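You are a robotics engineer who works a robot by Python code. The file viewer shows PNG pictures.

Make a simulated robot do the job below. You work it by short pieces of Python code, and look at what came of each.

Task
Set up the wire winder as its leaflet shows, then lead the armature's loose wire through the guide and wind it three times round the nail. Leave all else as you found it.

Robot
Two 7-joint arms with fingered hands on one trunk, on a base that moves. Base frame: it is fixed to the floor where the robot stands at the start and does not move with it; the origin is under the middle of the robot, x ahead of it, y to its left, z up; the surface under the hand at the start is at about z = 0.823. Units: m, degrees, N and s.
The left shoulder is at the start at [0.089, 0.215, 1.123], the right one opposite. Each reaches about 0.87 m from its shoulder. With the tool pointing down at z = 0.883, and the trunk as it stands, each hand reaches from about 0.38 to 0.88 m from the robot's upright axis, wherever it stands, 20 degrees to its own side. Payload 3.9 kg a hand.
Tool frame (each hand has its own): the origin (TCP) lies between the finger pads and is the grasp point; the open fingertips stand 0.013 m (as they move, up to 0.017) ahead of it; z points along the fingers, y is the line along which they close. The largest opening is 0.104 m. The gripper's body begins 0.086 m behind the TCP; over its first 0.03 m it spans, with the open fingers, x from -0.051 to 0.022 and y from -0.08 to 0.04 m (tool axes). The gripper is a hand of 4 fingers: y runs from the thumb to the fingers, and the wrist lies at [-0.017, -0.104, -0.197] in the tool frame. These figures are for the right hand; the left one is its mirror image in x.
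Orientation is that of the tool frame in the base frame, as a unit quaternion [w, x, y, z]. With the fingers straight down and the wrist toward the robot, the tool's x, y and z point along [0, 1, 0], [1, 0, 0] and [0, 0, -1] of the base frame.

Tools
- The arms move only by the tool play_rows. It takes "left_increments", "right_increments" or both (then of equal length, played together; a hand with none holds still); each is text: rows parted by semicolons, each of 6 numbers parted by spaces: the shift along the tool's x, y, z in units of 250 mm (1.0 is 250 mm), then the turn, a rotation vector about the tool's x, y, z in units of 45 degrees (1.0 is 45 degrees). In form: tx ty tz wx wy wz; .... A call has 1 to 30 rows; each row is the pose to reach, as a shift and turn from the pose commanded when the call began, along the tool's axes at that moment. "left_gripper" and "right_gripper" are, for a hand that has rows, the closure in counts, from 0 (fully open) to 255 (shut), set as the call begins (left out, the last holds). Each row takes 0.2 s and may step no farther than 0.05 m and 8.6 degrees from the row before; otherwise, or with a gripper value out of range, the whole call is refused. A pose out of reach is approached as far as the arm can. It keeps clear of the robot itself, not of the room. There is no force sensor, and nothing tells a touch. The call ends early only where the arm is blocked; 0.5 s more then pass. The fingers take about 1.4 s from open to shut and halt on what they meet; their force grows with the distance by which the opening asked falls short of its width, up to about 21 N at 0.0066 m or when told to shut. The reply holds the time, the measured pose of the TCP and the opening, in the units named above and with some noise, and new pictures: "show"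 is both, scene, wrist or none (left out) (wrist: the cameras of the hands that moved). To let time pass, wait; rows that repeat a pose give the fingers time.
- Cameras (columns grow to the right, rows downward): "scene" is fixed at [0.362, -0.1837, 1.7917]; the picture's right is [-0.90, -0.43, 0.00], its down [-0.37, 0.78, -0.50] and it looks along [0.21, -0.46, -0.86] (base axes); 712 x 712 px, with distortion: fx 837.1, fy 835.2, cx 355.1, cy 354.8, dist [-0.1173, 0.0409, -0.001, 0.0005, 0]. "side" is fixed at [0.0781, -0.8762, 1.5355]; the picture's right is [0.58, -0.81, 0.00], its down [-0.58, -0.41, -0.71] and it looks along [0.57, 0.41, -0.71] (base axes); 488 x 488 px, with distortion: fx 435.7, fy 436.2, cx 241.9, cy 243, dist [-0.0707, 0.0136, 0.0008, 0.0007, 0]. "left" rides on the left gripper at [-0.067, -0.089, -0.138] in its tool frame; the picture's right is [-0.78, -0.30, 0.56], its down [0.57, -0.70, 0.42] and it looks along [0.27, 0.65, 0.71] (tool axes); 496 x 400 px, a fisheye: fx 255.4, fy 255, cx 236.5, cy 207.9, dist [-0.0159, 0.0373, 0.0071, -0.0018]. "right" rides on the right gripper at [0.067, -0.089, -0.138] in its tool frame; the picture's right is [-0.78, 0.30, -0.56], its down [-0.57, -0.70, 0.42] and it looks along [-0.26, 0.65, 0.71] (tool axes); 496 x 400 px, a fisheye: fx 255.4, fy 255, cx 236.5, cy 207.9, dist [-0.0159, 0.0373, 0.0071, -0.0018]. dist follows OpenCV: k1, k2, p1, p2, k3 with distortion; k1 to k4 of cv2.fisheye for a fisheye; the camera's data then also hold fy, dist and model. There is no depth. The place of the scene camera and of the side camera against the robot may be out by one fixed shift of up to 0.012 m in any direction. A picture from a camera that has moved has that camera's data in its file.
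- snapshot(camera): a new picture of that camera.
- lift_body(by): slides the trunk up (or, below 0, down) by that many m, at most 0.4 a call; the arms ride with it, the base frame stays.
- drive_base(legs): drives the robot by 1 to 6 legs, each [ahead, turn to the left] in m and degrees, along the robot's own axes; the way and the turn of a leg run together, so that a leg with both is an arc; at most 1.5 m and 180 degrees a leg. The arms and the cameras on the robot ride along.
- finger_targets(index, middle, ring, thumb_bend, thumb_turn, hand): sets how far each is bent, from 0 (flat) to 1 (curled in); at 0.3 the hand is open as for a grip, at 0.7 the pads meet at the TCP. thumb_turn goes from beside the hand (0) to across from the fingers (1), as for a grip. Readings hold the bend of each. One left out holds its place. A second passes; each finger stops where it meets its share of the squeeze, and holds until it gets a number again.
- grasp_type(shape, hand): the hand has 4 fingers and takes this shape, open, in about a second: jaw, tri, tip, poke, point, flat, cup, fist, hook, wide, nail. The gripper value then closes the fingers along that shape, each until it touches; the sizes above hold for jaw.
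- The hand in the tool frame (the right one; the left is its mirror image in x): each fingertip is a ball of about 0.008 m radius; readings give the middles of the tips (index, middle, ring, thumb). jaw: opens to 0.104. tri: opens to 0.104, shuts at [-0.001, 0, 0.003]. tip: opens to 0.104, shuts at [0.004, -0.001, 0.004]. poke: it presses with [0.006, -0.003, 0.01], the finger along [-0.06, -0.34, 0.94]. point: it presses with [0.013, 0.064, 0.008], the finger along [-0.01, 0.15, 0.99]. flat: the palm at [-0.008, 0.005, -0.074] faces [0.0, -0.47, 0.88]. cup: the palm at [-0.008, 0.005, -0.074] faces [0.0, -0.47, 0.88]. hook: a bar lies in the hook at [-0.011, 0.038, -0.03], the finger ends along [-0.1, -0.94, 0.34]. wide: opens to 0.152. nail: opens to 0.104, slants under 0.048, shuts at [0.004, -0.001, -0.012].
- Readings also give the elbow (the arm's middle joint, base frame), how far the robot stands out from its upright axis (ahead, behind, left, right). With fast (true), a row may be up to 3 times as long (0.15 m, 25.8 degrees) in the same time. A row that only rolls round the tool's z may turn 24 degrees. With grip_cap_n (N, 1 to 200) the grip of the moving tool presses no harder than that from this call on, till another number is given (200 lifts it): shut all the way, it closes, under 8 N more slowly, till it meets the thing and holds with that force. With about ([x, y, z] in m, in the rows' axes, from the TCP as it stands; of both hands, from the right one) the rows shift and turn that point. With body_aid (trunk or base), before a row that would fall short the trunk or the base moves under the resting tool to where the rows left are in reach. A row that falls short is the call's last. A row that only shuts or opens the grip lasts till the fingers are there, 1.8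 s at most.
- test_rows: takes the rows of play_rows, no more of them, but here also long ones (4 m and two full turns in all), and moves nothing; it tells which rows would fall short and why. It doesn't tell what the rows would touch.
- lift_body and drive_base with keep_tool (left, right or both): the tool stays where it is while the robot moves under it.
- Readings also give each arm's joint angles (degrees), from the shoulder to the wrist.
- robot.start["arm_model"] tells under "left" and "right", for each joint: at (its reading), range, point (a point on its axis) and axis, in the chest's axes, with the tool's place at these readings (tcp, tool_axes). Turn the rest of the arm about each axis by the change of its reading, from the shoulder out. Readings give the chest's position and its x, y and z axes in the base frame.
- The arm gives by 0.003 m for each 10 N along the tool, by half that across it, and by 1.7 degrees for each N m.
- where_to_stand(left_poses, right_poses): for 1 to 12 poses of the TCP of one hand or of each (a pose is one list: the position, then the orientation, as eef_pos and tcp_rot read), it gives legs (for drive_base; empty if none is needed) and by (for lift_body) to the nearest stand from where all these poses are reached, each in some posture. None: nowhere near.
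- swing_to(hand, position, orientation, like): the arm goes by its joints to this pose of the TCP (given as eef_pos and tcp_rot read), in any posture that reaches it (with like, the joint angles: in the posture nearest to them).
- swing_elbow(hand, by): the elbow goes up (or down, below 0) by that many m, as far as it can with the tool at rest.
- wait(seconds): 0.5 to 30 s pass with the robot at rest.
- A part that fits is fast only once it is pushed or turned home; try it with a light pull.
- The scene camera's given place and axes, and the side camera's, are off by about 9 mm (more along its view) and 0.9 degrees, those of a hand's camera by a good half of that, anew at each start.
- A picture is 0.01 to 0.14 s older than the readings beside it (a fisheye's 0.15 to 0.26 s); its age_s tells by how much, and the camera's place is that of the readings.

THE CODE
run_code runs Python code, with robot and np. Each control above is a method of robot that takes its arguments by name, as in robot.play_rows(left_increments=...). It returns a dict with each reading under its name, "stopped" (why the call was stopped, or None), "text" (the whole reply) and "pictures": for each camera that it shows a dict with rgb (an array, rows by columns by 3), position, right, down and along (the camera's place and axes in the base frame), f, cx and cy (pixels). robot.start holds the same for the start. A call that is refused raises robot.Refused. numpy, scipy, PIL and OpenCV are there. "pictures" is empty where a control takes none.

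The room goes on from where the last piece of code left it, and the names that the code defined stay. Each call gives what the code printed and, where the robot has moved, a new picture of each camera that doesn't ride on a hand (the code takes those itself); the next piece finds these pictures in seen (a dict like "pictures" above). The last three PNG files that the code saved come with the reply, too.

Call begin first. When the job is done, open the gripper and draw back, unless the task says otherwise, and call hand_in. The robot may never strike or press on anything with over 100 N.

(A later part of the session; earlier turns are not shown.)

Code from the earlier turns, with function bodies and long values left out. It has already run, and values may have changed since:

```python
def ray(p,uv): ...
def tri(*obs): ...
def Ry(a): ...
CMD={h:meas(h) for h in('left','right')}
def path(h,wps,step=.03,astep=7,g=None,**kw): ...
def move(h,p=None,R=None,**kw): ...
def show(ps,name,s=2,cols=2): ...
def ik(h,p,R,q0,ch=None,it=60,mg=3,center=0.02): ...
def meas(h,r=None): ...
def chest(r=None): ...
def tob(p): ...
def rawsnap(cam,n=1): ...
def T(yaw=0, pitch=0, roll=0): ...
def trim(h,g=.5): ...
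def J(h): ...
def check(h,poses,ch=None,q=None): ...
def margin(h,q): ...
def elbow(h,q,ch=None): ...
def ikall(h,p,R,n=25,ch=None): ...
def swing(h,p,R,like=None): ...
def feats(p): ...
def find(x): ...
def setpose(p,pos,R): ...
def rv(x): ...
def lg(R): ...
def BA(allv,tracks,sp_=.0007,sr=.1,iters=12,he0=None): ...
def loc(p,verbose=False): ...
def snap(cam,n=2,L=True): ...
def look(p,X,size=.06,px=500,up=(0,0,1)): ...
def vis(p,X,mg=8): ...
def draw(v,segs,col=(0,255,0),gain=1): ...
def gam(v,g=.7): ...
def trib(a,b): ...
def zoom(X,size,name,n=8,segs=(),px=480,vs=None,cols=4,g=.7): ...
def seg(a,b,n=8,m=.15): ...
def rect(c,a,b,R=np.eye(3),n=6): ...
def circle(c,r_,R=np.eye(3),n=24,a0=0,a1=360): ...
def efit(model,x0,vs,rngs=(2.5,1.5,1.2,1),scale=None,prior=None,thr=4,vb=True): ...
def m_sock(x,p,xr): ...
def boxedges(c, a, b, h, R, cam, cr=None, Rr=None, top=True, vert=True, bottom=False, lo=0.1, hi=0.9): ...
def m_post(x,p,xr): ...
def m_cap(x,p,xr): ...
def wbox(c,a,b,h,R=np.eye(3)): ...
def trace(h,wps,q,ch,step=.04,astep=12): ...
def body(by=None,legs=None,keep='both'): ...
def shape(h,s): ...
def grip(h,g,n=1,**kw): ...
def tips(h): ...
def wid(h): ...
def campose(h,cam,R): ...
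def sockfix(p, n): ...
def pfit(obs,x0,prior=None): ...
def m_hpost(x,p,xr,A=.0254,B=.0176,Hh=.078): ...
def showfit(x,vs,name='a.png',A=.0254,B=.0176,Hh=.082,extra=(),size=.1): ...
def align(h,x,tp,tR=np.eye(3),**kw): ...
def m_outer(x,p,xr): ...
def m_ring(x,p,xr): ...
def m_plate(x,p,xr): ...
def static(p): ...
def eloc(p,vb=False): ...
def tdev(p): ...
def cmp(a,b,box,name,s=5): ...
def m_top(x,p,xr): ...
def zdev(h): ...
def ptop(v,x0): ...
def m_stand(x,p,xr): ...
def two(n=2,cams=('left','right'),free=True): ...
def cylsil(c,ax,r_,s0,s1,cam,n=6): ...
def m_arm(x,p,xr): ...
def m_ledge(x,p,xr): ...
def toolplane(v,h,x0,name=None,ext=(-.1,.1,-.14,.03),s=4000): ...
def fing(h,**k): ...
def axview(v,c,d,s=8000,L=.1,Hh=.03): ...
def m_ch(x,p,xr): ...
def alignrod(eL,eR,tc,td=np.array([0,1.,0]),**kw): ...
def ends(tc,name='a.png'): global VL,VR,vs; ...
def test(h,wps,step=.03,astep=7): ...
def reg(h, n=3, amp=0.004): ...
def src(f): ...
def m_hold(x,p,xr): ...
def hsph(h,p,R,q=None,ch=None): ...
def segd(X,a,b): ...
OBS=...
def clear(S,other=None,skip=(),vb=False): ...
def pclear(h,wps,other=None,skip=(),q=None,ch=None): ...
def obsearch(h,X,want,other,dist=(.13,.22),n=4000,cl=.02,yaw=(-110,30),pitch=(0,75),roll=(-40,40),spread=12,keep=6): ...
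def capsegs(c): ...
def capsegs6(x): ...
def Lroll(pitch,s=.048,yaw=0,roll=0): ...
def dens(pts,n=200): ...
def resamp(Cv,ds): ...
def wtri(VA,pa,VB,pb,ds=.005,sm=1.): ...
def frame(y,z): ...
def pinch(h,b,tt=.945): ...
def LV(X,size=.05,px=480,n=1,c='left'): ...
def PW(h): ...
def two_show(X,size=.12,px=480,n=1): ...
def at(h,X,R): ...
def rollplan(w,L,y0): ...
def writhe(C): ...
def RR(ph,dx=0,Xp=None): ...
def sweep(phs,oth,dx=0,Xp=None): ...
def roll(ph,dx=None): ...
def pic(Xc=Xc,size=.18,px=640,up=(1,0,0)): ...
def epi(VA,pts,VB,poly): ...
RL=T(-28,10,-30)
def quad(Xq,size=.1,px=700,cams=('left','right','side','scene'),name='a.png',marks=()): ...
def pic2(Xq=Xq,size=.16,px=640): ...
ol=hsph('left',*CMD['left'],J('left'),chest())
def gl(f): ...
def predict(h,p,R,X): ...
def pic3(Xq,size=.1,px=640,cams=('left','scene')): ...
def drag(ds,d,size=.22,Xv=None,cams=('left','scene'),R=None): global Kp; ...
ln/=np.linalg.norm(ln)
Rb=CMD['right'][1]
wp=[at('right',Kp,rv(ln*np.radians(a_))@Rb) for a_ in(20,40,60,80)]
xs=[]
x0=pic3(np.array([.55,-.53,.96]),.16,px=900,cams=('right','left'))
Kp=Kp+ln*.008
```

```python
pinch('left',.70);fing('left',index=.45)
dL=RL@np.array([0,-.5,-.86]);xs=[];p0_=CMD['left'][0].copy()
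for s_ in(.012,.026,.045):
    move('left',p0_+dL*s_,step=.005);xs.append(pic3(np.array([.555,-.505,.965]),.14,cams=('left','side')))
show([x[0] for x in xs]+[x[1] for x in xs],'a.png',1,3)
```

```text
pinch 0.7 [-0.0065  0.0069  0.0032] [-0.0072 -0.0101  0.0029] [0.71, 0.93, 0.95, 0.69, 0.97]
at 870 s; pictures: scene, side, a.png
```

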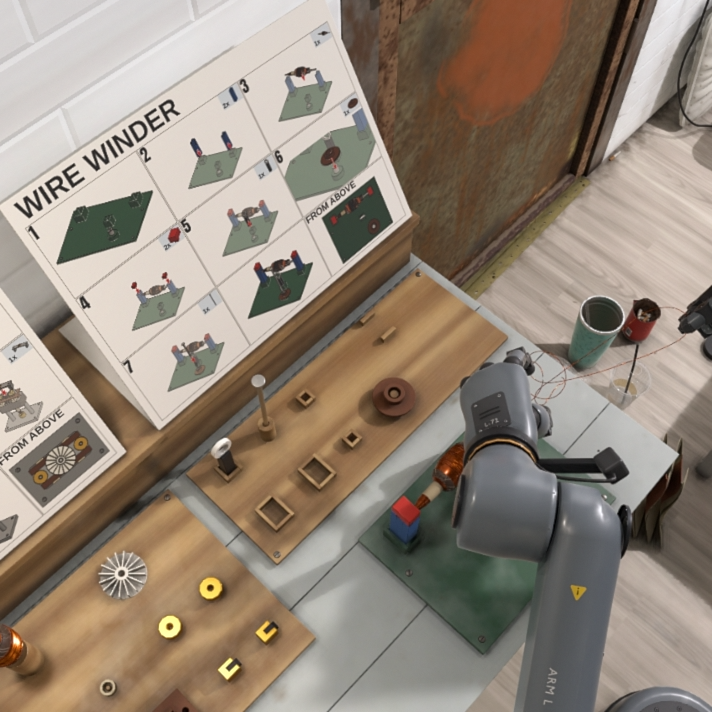

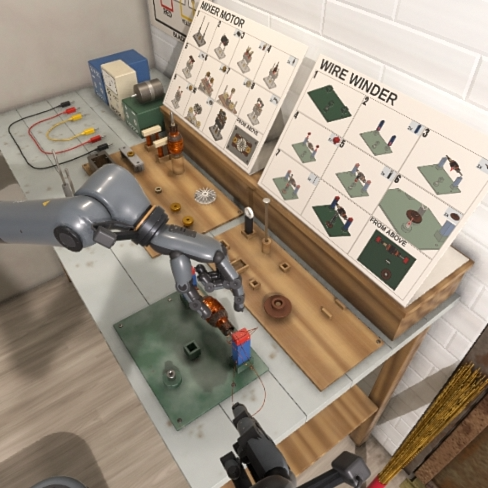

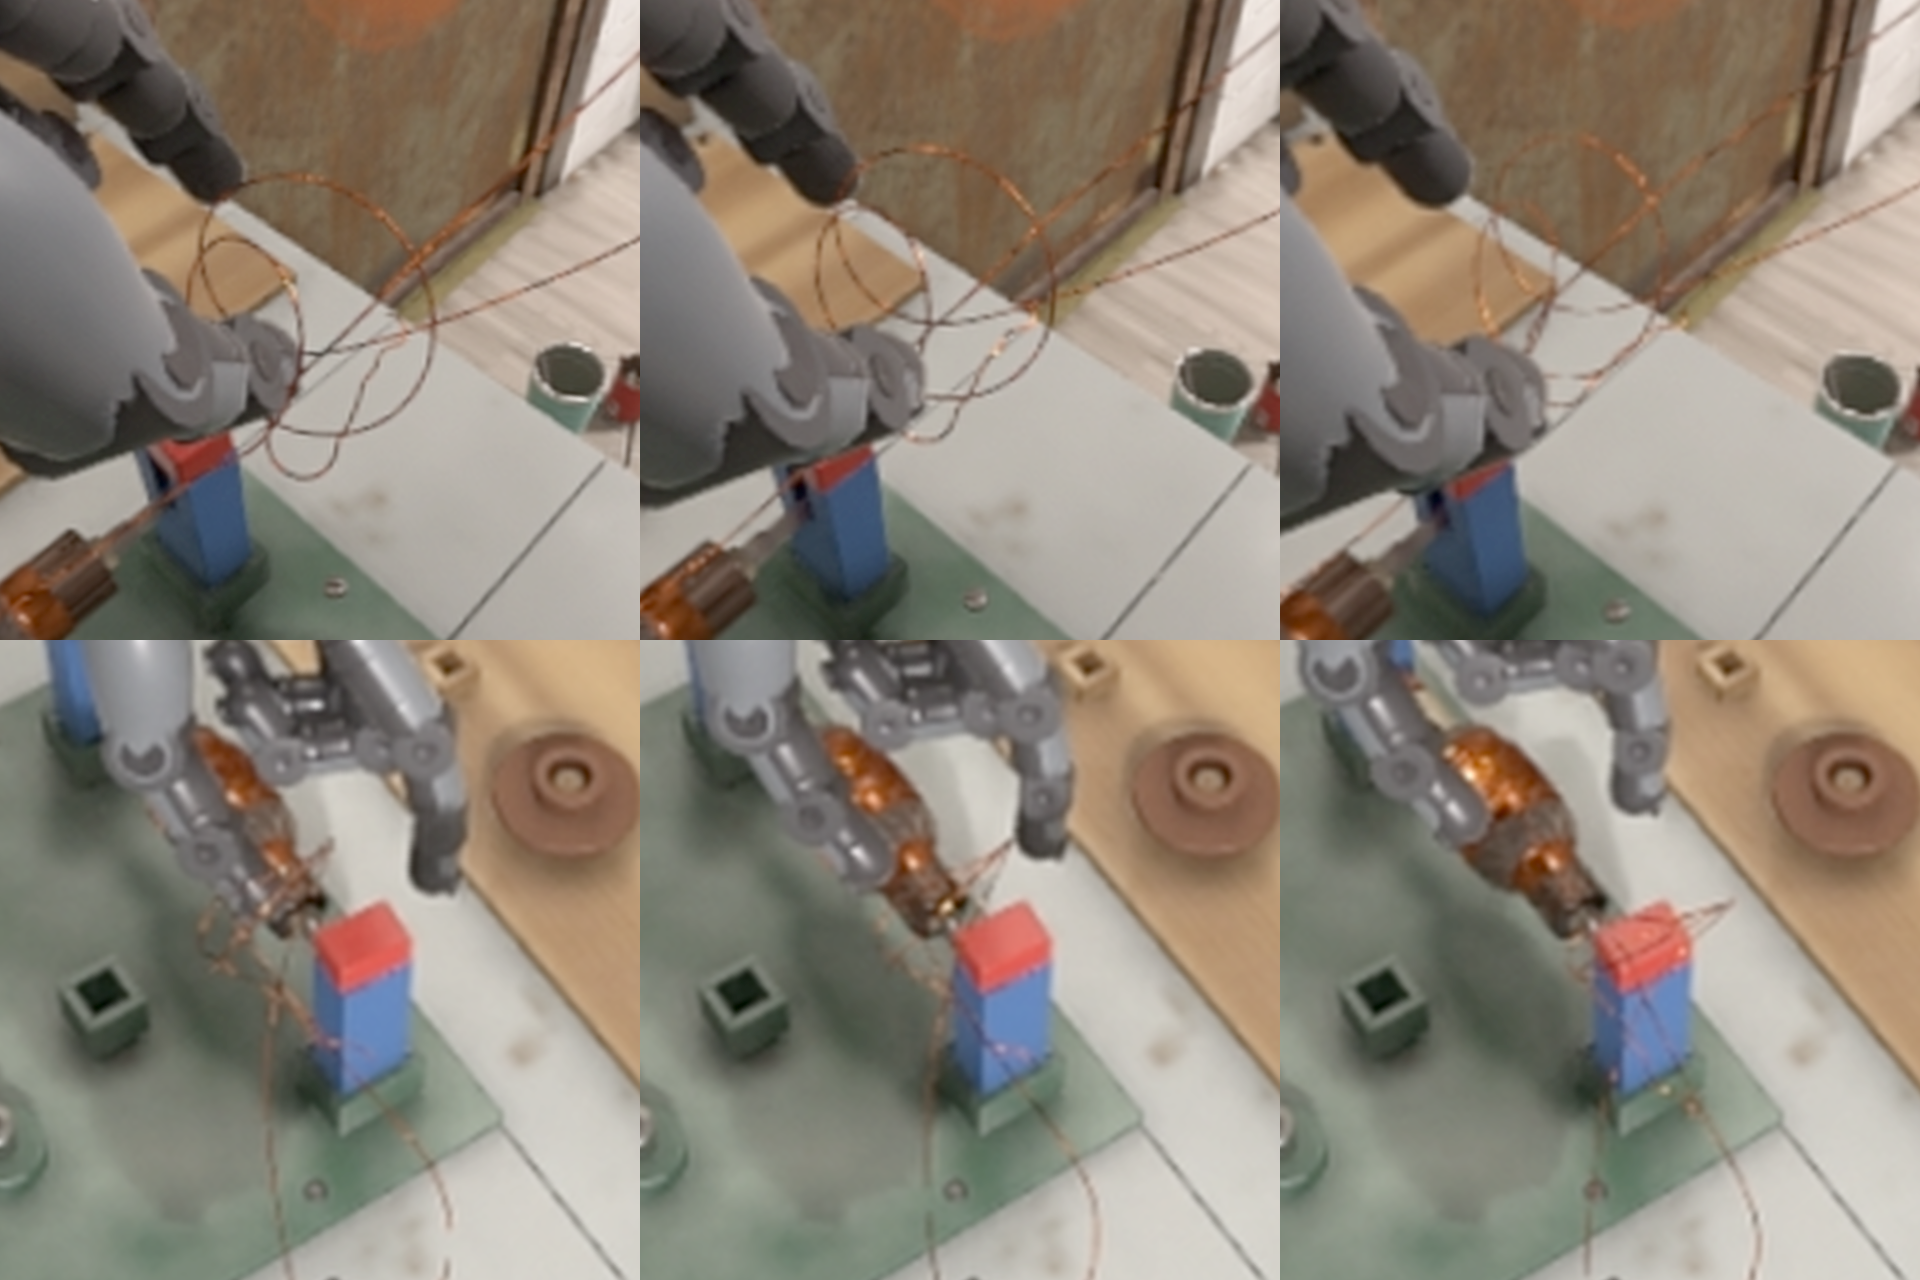

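```python
pinch('left',.66)
OBS['coil']=([.56,-.49,.97],[.55,-.52,.975],.035);OBS['tail']=([.55,-.52,.97],[.50,-.62,1.025],.025);OBS.pop('tail2')
oth=hsph('right',*CMD['right'],J('right'),chest())
Xl=np.array([.545,-.535,.975])
A1=obsearch('left',Xl,(0,.25,1),oth,dist=(.11,.18),n=5000,yaw=(-110,10),pitch=(-20,60),roll=(-50,50),keep=3)
A2=obsearch('left',Xl,(-.85,.4,.25),oth,dist=(.11,.18),n=5000,yaw=(-70,30),pitch=(10,85),roll=(-50,60),keep=3)
wp=[(np.array([.58,-.45,1.04]),T(-28,25,0)),A2[0]];c_=pclear('left',wp,oth);print(c_)
if c_[0]>.008:
    path('left',wp);v1=two(3,('left',))[0]
    wp=[(np.array([.65,-.52,1.05]),T(-58,18,30)),A1[0]];c_=pclear('left',wp,oth);print(c_)
    if c_[0]>.008:
        path('left',wp);v2=two(3,('left',))[0]
        V1=gam(look(v1,Xl,.17,1000),.7);V2=gam(look(v2,Xl,.17,1000,up=(1,0,0)),.7)
        show([V1,V2],'a.png',1,2)
```

```text
pinch 0.66 [-0.0081  0.0162  0.0046] [-0.0075 -0.0142  0.0031] [0.63, 0.93, 0.95, 0.66, 0.97]
0 [-84.  -9.  25.] [ 0.658 -0.567  0.974] [409. 169.] 0.111 [-0.05  0.26  0.96] 0.041 coil [ 78.   7. -68.  57.  65. -53. -29.] 30
1 [-99.   1.  29.] [ 0.636 -0.614  0.999] [440. 217.] 0.113 [-0.09  0.27  0.96] 0.046 tail [ 75.  10. -63.  64.  74. -45. -46.] 33
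2 [-68. -14.  24.] [ 0.669 -0.523  0.97 ] [411. 140.] 0.113 [-0.03  0.25  0.97] 0.038 coil [ 78.   8. -70.  56.  57. -60. -11.] 31
0 [-16.  48.  29.] [ 0.592 -0.41   1.009] [427. 107.] 0.115 [-0.9   0.38  0.22] 0.026 coil [ 29.  16. -59.  93. -55. -73.  68.] 39
1 [-40.  51.  47.] [ 0.596 -0.461  1.059] [439. 210.] 0.12 [-0.91  0.22  0.36] 0.03 coil [ 34.  17. -60.  93. -59. -64.  63.] 40
2 [-46.  27.  55.] [ 0.613 -0.453  1.042] [392. 110.] 0.118 [-0.83  0.38  0.41] 0.028 coil [ 48.  22. -69.  95. -30. -72.  41.] 43
(np.float64(-0.009), 'coil', 'margin', 31, 'err', np.float64(0.0), array([ 29.,  16., -58.,  93., -55., -73.,  68.]))
at 871 s; pictures: scene, side
```

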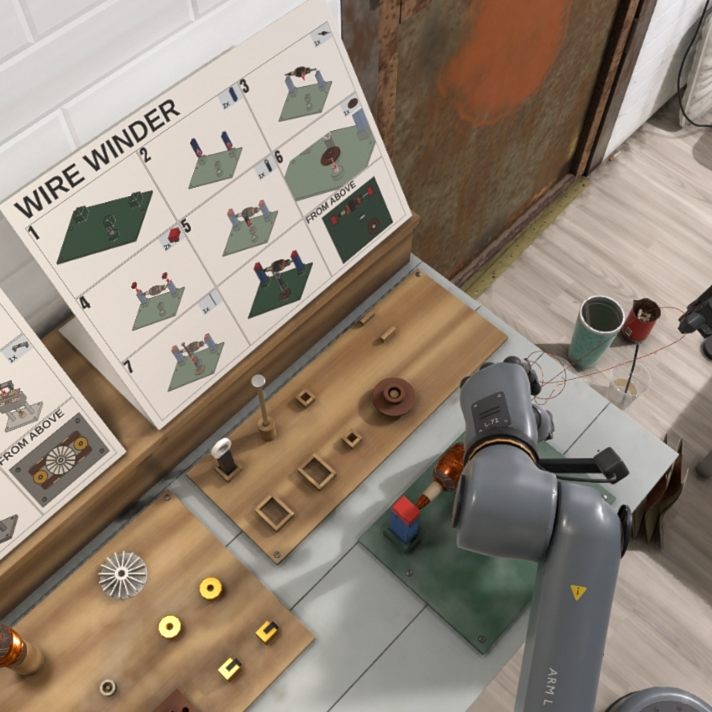

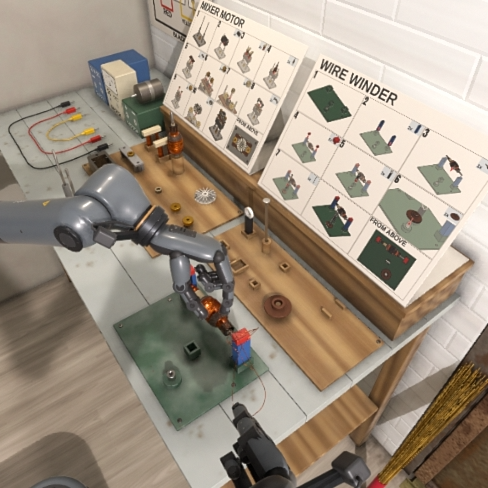

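```python
move('left',np.array([.56,-.45,1.04]))
wp=[(np.array([.58,-.45,1.05]),T(-30,35,20)),A2[1]];c_=pclear('left',wp,oth);print(c_)
if c_[0]>.008:
    path('left',wp);v1=two(3,('left',))[0]
    wp=[(np.array([.65,-.52,1.06]),T(-58,18,30)),A1[0]];c_=pclear('left',wp,oth);print(c_)
    if c_[0]>.008:
        path('left',wp);v2=two(3,('left',))[0]
        V1=gam(look(v1,Xl,.17,1000),.7);V2=gam(look(v2,Xl,.17,1000,up=(1,0,0)),.7)
        show([V1,V2],'a.png',1,2)
```

```text
(np.float64(0.025), 'coil', 'margin', 29, 'err', np.float64(0.0), array([ 37.,  19., -63.,  93., -57., -66.,  64.]))
(np.float64(0.032), 'coil', 'margin', 32, 'err', np.float64(0.0), array([ 80.,   9., -71.,  57.,  68., -51., -28.]))
at 878 s; pictures: scene, side, a.png
```

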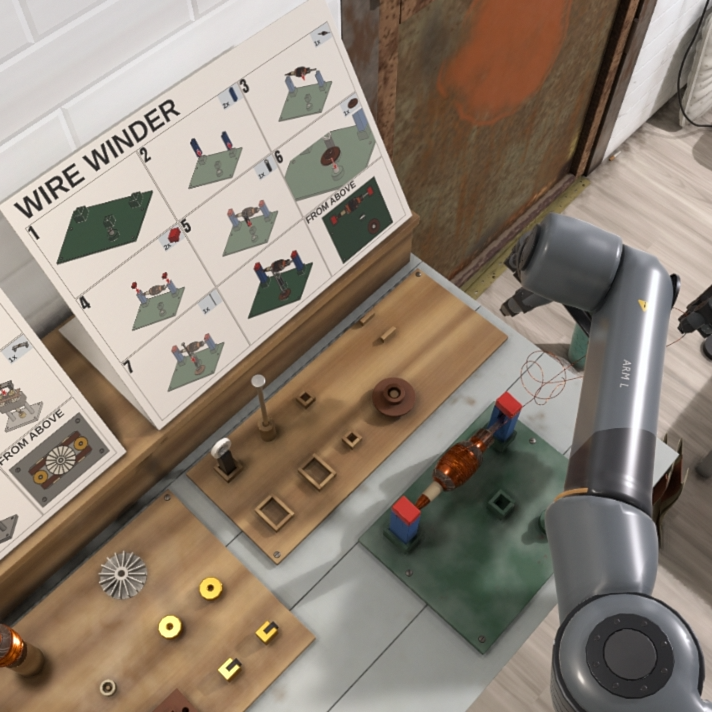

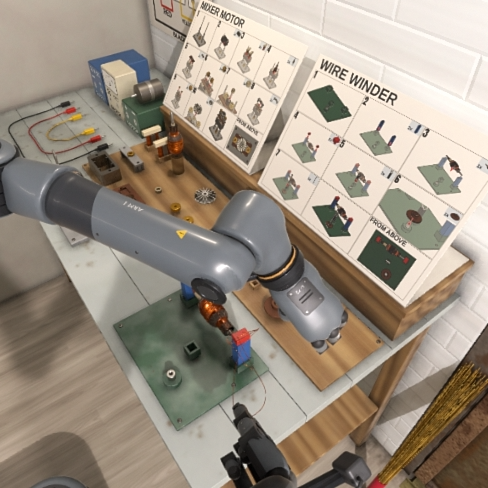

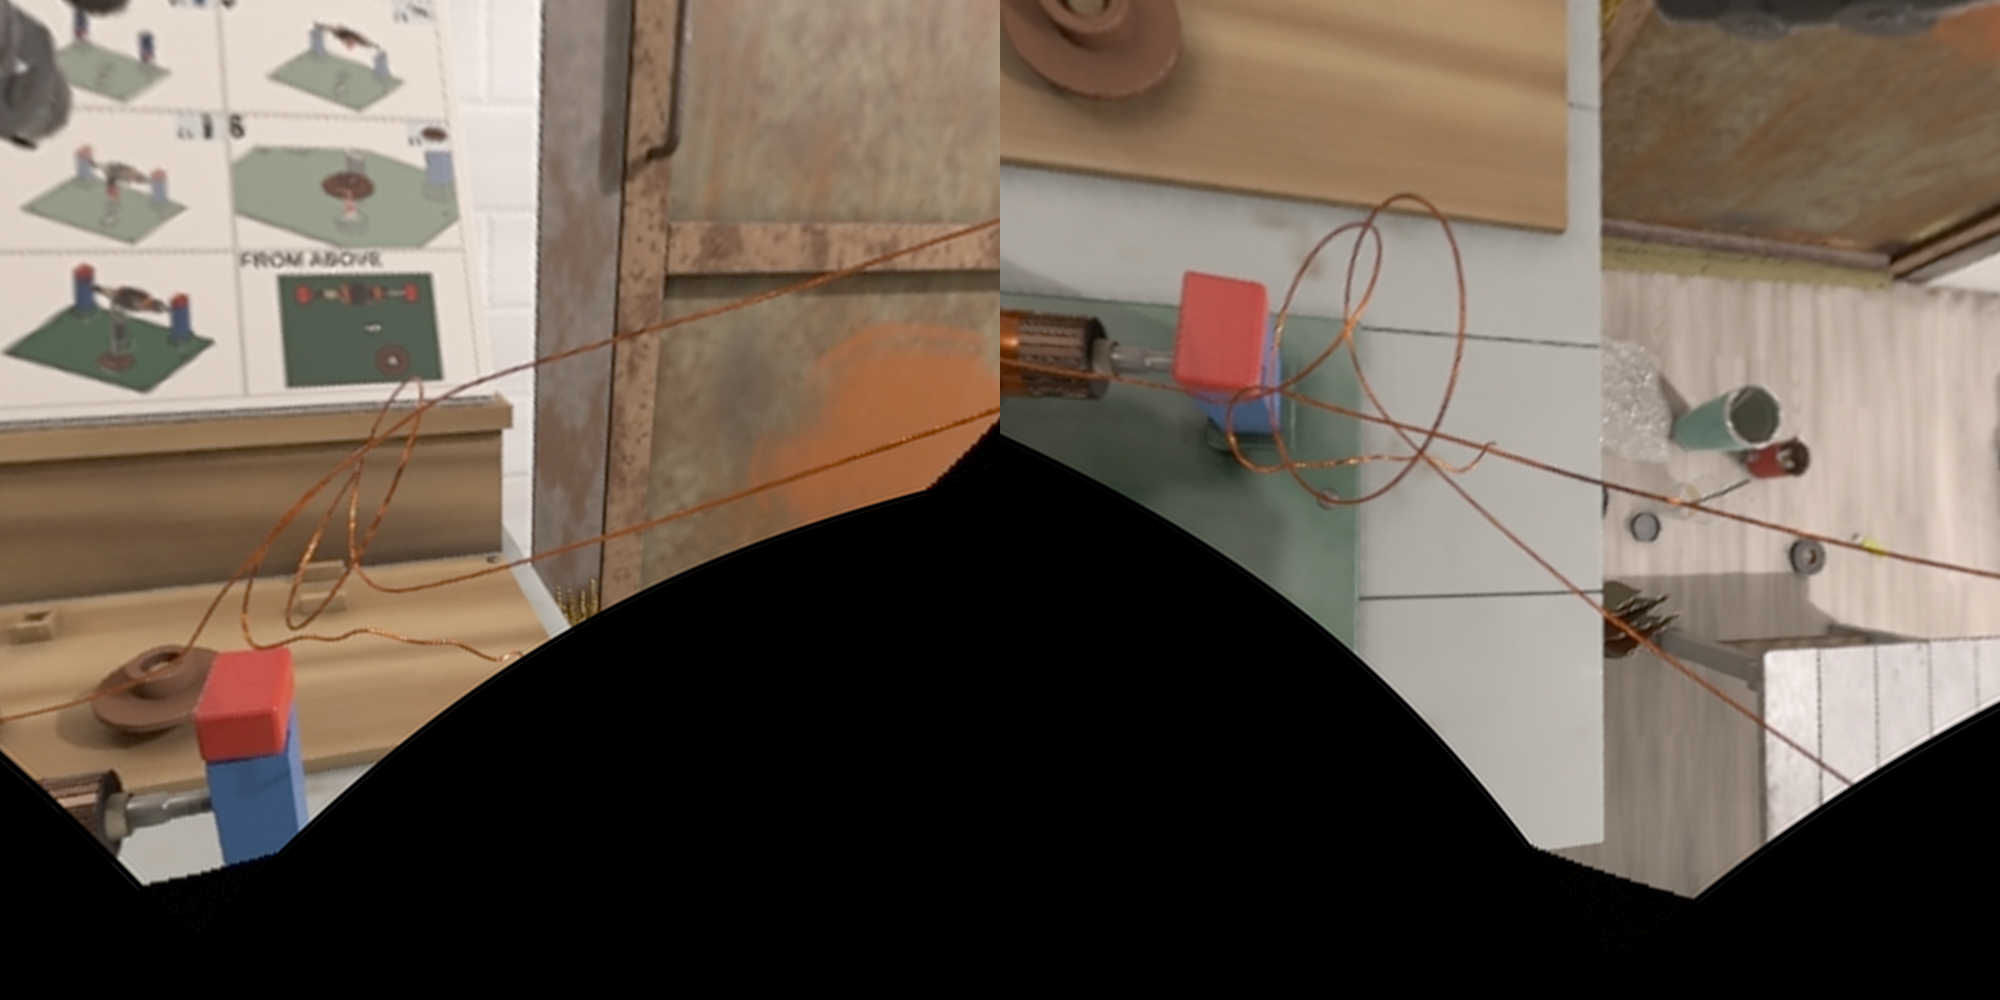

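```python
ta=[(520,655),(500,658),(460,648),(410,640),(370,632),(330,640),(290,640),(265,645),(248,635),(245,605),(255,565),(280,528),(320,488),(370,447),(430,405),(500,373),(600,343),(700,315),(800,287),(900,257),(1000,222)]
tb=[(495,443),(480,455),(462,469),(440,468),(405,458),(360,460),(320,464),(290,466),(262,468),(240,458),(229,430),(233,403),(252,393),(290,396),(350,412),(420,431),(490,450),(600,481),(700,507),(800,532),(900,556),(1000,576)]
r_=epi(V1,ta,V2,tb)
Xz=np.array([.56,-.505,.972])
Z1=gam(look(v1,Xz,.08,1000),.7);Z2=gam(look(v2,Xz,.08,1000,up=(1,0,0)),.7);show([Z1,Z2],'a.png',1,2)
vsc=two(3,('scene',))[0];Z3=gam(look(vsc,Xz,.12,900,up=(1,0,0)),.7);show([Z3],'b.png',1,1)
```

```text
(520, 655) [((486, 449), [0.5587, -0.5429, 0.9342]), ((486, 449), [0.5588, -0.5428, 0.9341])]
(500, 658) [((466, 467), [0.554, -0.5373, 0.9373]), ((467, 444), [0.5599, -0.5386, 0.9332])]
(460, 648) [((433, 466), [0.5537, -0.5292, 0.9411]), ((434, 435), [0.5613, -0.5304, 0.9361])]
(410, 640) [((390, 457), [0.5551, -0.5196, 0.9435]), ((391, 423), [0.5631, -0.5203, 0.9385])]
(370, 632) [((354, 461), [0.5538, -0.5121, 0.9472]), ((353, 413), [0.5647, -0.5123, 0.9406])]
(330, 640) [((317, 464), [0.5529, -0.5048, 0.9471]), ((314, 402), [0.5669, -0.5042, 0.9386])]
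(290, 640) [((279, 467), [0.5519, -0.4978, 0.9487]), ((275, 393), [0.5684, -0.4962, 0.9389])]
(265, 645) [((255, 467), [0.552, -0.4934, 0.9483]), ((249, 394), [0.568, -0.4912, 0.9387])]
(248, 635) [((239, 457), [0.5537, -0.4906, 0.9497]), ((233, 403), [0.5652, -0.4887, 0.9431])]
(245, 605) [((236, 453), [0.5537, -0.4908, 0.9559]), ((232, 405), [0.5634, -0.4893, 0.9507])]
(255, 565) [((249, 464), [0.551, -0.4938, 0.9647]), ((242, 396), [0.5636, -0.492, 0.9588])]
(280, 528) [((276, 468), [0.5498, -0.4987, 0.9715]), ((270, 392), [0.5631, -0.4973, 0.9661])]
(320, 488) [((321, 464), [0.55, -0.5056, 0.9779]), ((320, 404), [0.56, -0.5053, 0.9744])]
(370, 447) [((381, 458), [0.5506, -0.5143, 0.9841]), ((382, 421), [0.5564, -0.5145, 0.9824])]
(430, 405) [((457, 470), [0.5484, -0.5242, 0.9912]), ((459, 441), [0.5526, -0.5248, 0.9902])]
(500, 373) [((545, 465), [0.5489, -0.536, 0.9958])]
(600, 343) [((662, 497), [0.5444, -0.5515, 1.0007])]
(700, 315) [((778, 526), [0.5403, -0.5666, 1.0052])]
(800, 287) [((890, 554), [0.5366, -0.5813, 1.0094])]
(900, 257) []
(1000, 222) []
at 878 s; pictures: a.png, b.png
```

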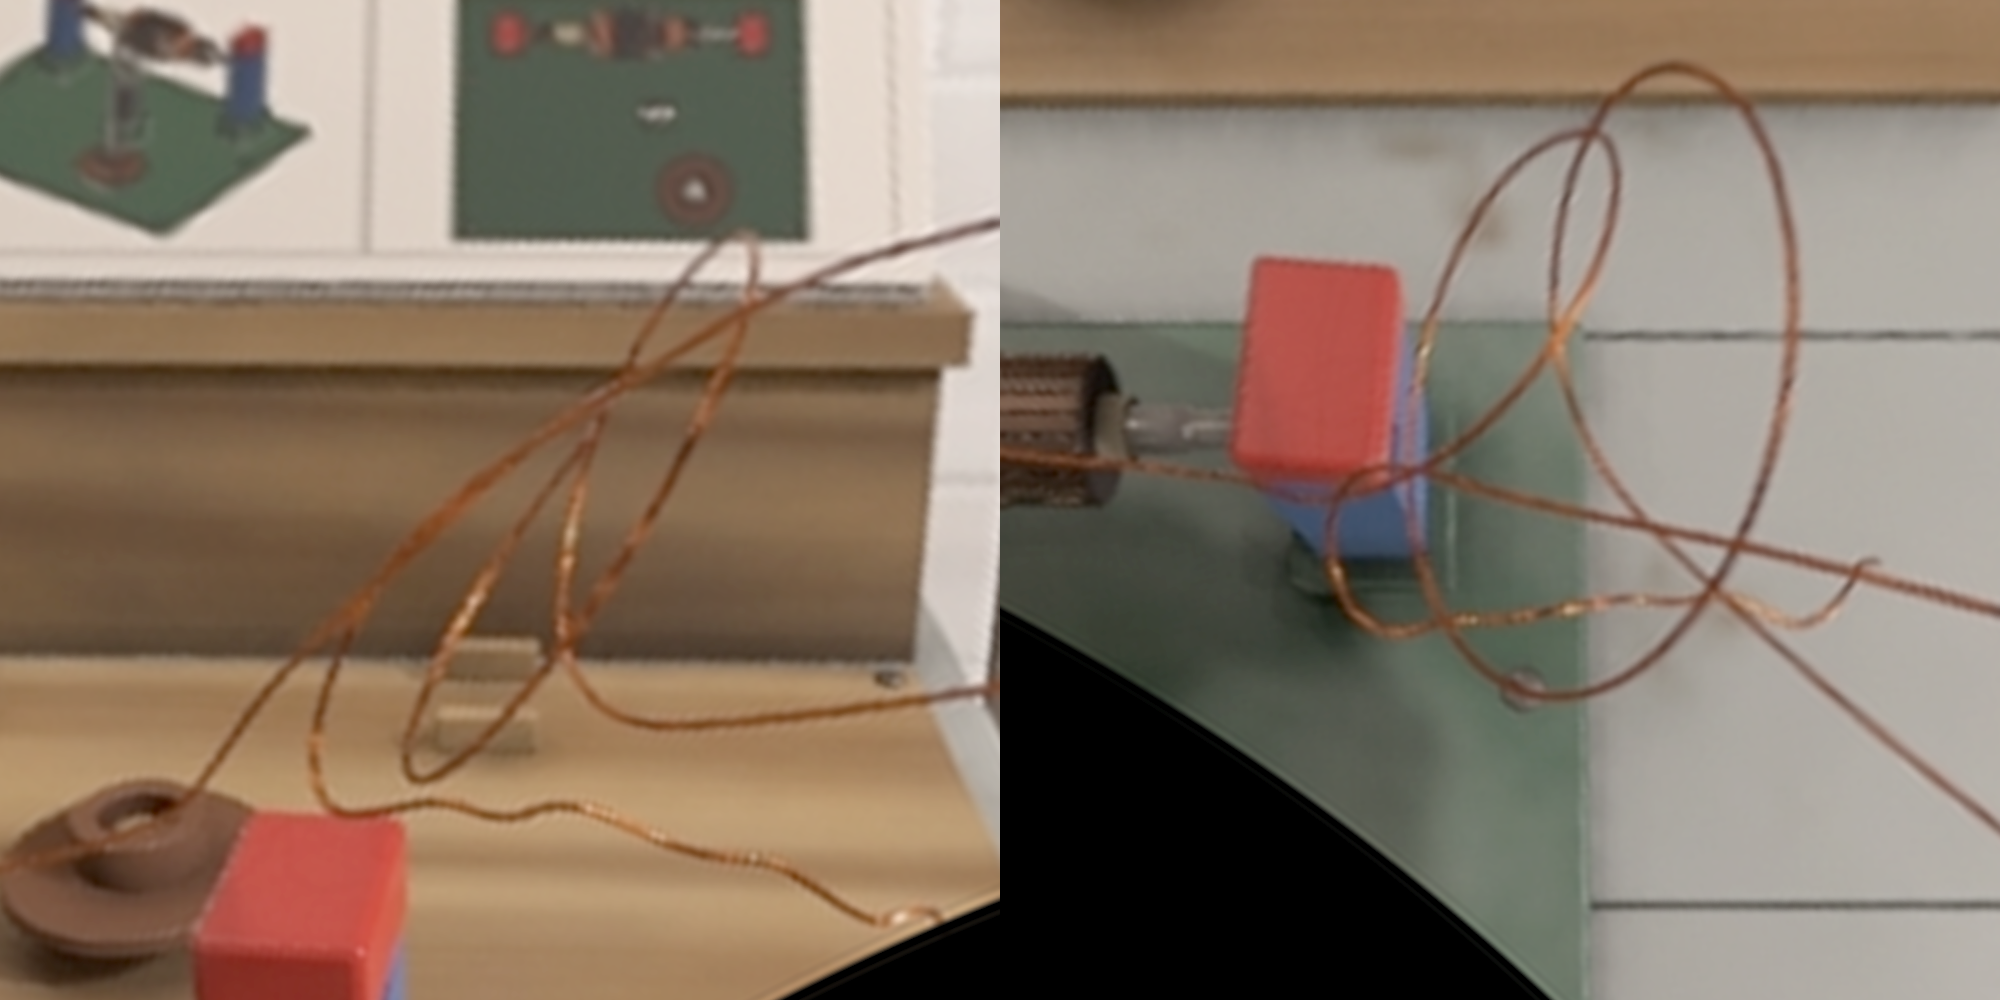

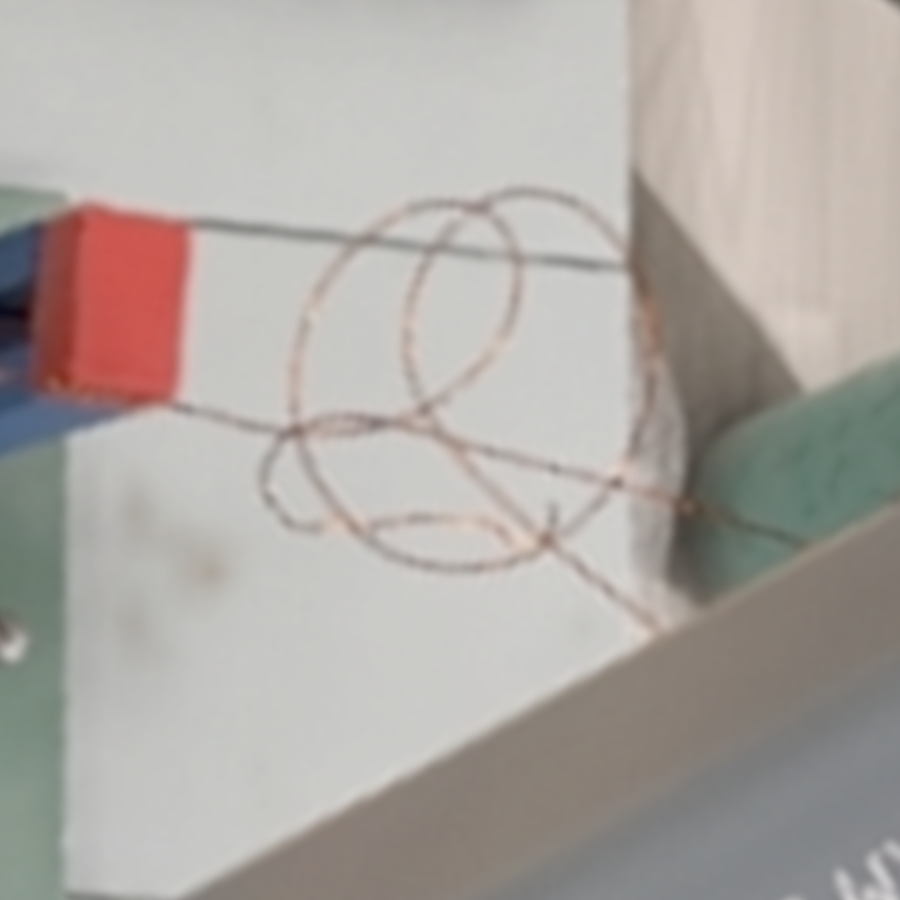

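```python
ma=[(1000,688),(900,703),(800,715),(680,727),(610,712),(570,670),(562,600),(578,500),(600,410),(650,320),(710,250),(745,232),(757,270),(740,330),(690,450),(630,550),(570,645),(520,705),(460,762),(420,778),(407,755),(430,670),(480,580),(530,510),(580,445),(612,395),(600,397),(560,425),(450,515),(350,610),(270,695),(200,785),(130,840),(0,865)]
mb=[(1000,830),(850,700),(720,595),(640,520),(580,430),(556,350),(558,230),(590,130),(630,82),(675,66),(730,92),(775,175),(795,290),(783,420),(750,530),(700,610),(640,672),(570,697),(510,682),(450,630),(415,540),(412,420),(435,310),(480,215),(540,150),(590,132),(615,165),(605,250),(565,330),(510,400),(440,460),(370,492),(300,495),(200,472),(0,455)]
B_=dens(np.array(mb[:4],float),300);e_=[tri((Z1,np.array(ma[1],float)),(Z2,b_)) for b_ in B_];print(e_[0])
da=ray(Z1,np.array([ma[1]],float)).reshape(3);s_=ray(Z2,B_)@np.cross(da,Z2['position']-Z1['position']);k_=np.argmin(abs(s_));print(B_[k_])
mb2=[tuple(B_[k_])]+[p for p in mb if p[0]<B_[k_][0]-20 or mb.index(p)>3]
Cm=wtri(Z1,np.array(ma[1:],float),Z2,np.array(mb2,float),ds=.006,sm=.7)
print(np.round(Cm,4))
Tl=np.array([(0.5366,-0.5813,1.0094),(0.5403,-0.5666,1.0052),(0.5444,-0.5515,1.0007),(0.5489,-0.536,0.9958),(0.5526,-0.5248,0.9902),(0.5564,-0.5145,0.9824),(0.56,-0.5053,0.9744),(0.5631,-0.4973,0.9661),(0.5636,-0.492,0.9588),(0.561,-0.4895,0.952),(0.5537,-0.4906,0.9497),(0.552,-0.4934,0.9483),(0.5519,-0.4978,0.9487),(0.5529,-0.5048,0.9471),(0.5538,-0.5121,0.9472),(0.5551,-0.5196,0.9435),(0.5537,-0.5292,0.9411),(0.554,-0.5373,0.9373),(0.5587,-0.5429,0.9342)])
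import matplotlib;matplotlib.use('Agg');import matplotlib.pyplot as plt
fig,axs=plt.subplots(1,3,figsize=(18,6))
for ax_,(i,j,si) in zip(axs,((1,2,-1),(1,0,-1),(0,2,1))):
    ax_.plot(si*Cm[:,i],Cm[:,j],'b.-');ax_.plot(si*Tl[:,i],Tl[:,j],'r.-');ax_.set_aspect('equal');ax_.grid()
    for k in range(0,len(Cm),5):ax_.text(si*Cm[k,i],Cm[k,j],str(k))
plt.tight_layout();plt.savefig('a.png')
```

```text
(array([ 0.5346, -0.5379,  0.9691]), array([0.006, 0.006]))
[848.6018 698.8924]
rms mm 0.13 end gap 0.0
[[ 0.5446 -0.5346  0.9622]
 [ 0.5484 -0.5308  0.9595]
 [ 0.5521 -0.527   0.9568]
 [ 0.556  -0.5232  0.9541]
 [ 0.5601 -0.5195  0.9518]
 [ 0.5647 -0.5161  0.95  ]
 [ 0.5699 -0.5133  0.949 ]
 [ 0.5755 -0.5113  0.9489]
 [ 0.5814 -0.5103  0.9497]
 [ 0.5869 -0.5103  0.9518]
 [ 0.5916 -0.5111  0.9555]
 [ 0.5946 -0.5123  0.9605]
 [ 0.5959 -0.5138  0.9661]
 [ 0.5958 -0.5157  0.9718]
 [ 0.5944 -0.5181  0.9771]
 [ 0.5916 -0.5205  0.9818]
 [ 0.5875 -0.5226  0.9857]
 [ 0.5825 -0.5241  0.9885]
 [ 0.5768 -0.525   0.9902]
 [ 0.5708 -0.5254  0.9905]
 [ 0.5649 -0.525   0.9895]
 [ 0.5594 -0.5239  0.9875]
 [ 0.5544 -0.522   0.9847]
 [ 0.5503 -0.5197  0.9811]
 [ 0.5471 -0.5169  0.9768]
 [ 0.5452 -0.5139  0.972 ]
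 [ 0.5446 -0.5107  0.967 ]
 [ 0.5452 -0.5075  0.962 ]
 [ 0.5471 -0.5043  0.9573]
 [ 0.5501 -0.5012  0.9532]
 [ 0.5545 -0.4987  0.95  ]
 [ 0.5598 -0.497   0.9478]
 [ 0.5656 -0.4962  0.9463]
 [ 0.5715 -0.496   0.9455]
 [ 0.5775 -0.4966  0.9455]
 [ 0.5831 -0.4981  0.9468]
 [ 0.5881 -0.5003  0.9494]
 [ 0.592  -0.5031  0.9529]
 [ 0.5945 -0.5065  0.9572]
 [ 0.5952 -0.5099  0.962 ]
 [ 0.5934 -0.513   0.9667]
 [ 0.5892 -0.5148  0.9706]
 [ 0.5839 -0.5146  0.9733]
 [ 0.5783 -0.5129  0.9745]
 [ 0.5731 -0.51    0.9742]
 [ 0.5686 -0.5064  0.9726]
 [ 0.5653 -0.5022  0.97  ]
 [ 0.5632 -0.4978  0.9665]
 [ 0.5624 -0.4935  0.9624]
 [ 0.5628 -0.4895  0.958 ]
 [ 0.5638 -0.4858  0.9533]
 [ 0.5652 -0.4825  0.9485]
 [ 0.5667 -0.4792  0.9437]
 [ 0.5683 -0.4757  0.9392]
 [ 0.57   -0.4717  0.935 ]
 [ 0.5717 -0.4672  0.9315]
 [ 0.5734 -0.4621  0.9288]]
Traceback (most recent call last):
  File "code200", line 9, in <module>
    import matplotlib;matplotlib.use('Agg');import matplotlib.pyplot as plt
    ^^^^^^^^^^^^^^^^^
ModuleNotFoundError: No module named 'matplotlib'
at 878 s; pictures: none, as the robot has not moved
```

```python
E1=np.array([.5425,-.558,1.0027]);RL=T(-16,0,-16);zL=RL[:,2]
wp=[(np.array([.64,-.55,1.07]),T(-55,0,8)),at('left',E1-zL*.07,RL),at('left',E1-zL*.02,RL)]
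print(pclear('left',wp,oth,skip=('tail','coil')),pclear('left',wp+[at('left',E1+zL*.006,RL)],oth,skip=('tail','coil')))
path('left',wp);x1=pic3(E1,cams=('left','side'))
path('left',[at('left',E1+zL*.006,RL)],step=.008);x2=pic3(E1,cams=('left','side'))
show([x1[0],x2[0],x1[1],x2[1]],'a.png',1,2)
```

```text
(np.float64(0.064), 'other', 'margin', 34, 'err', np.float64(0.0), array([ 71.,  30., -71., 101.,  45., -64.,  80.])) (np.float64(0.058), 'other', 'margin', 34, 'err', np.float64(0.0), array([ 69.,  28., -73.,  99.,  41., -63.,  81.]))
at 883 s; pictures: scene, side, a.png
```

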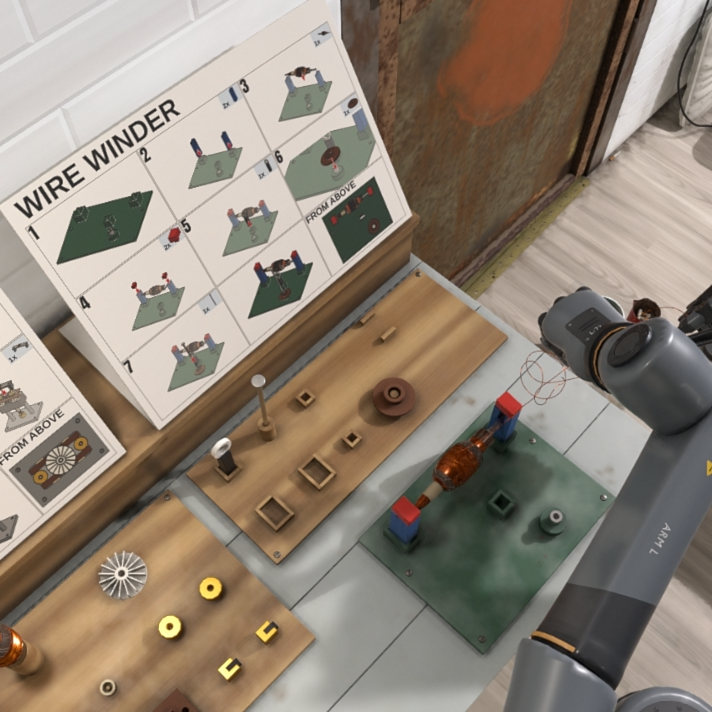

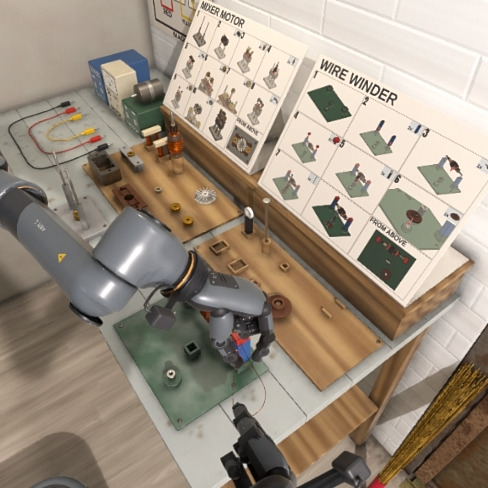

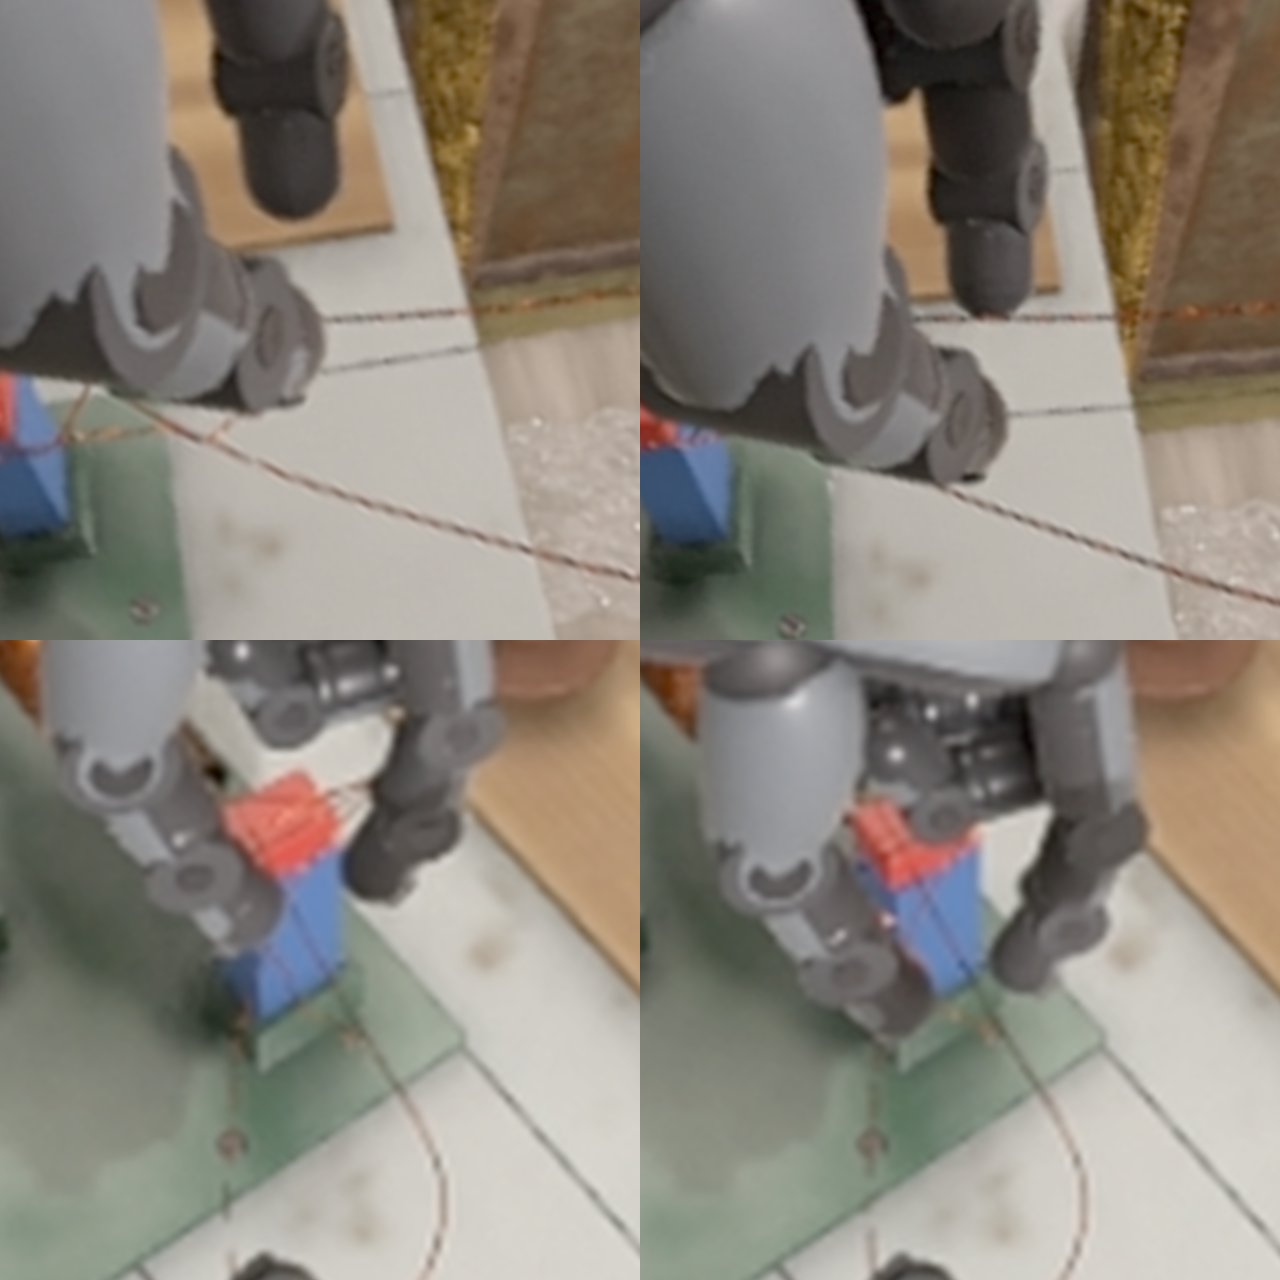

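```python
pinch('left',.69);pinch('left',.714);pinch('left',.745)
Lp=E1+zL*.006;xs=[]
Xv=np.array([.55,-.515,.97])
for d_ in([-.013,.004,0],[-.013,.004,.002],[-.008,.003,.008]):
    Lp=Lp+d_;path('left',[at('left',Lp,RL)],step=.005);xs.append(pic3(Xv,.13,cams=('scene','right')))
show([x[0] for x in xs]+[x[1] for x in xs],'a.png',1,3)
```

```text
pinch 0.69 [-0.0077  0.0087  0.0043] [-0.007  -0.0109  0.0028] [0.69, 0.93, 0.95, 0.68, 0.97]
pinch 0.714 [-0.0069  0.0062  0.003 ] [-0.007  -0.0092  0.0039] [0.71, 0.93, 0.95, 0.7, 0.97]
pinch 0.745 [-0.0068  0.0056  0.0002] [-0.0079 -0.0074  0.0034] [0.72, 0.93, 0.95, 0.71, 0.97]
at 889 s; pictures: scene, side, a.png
```

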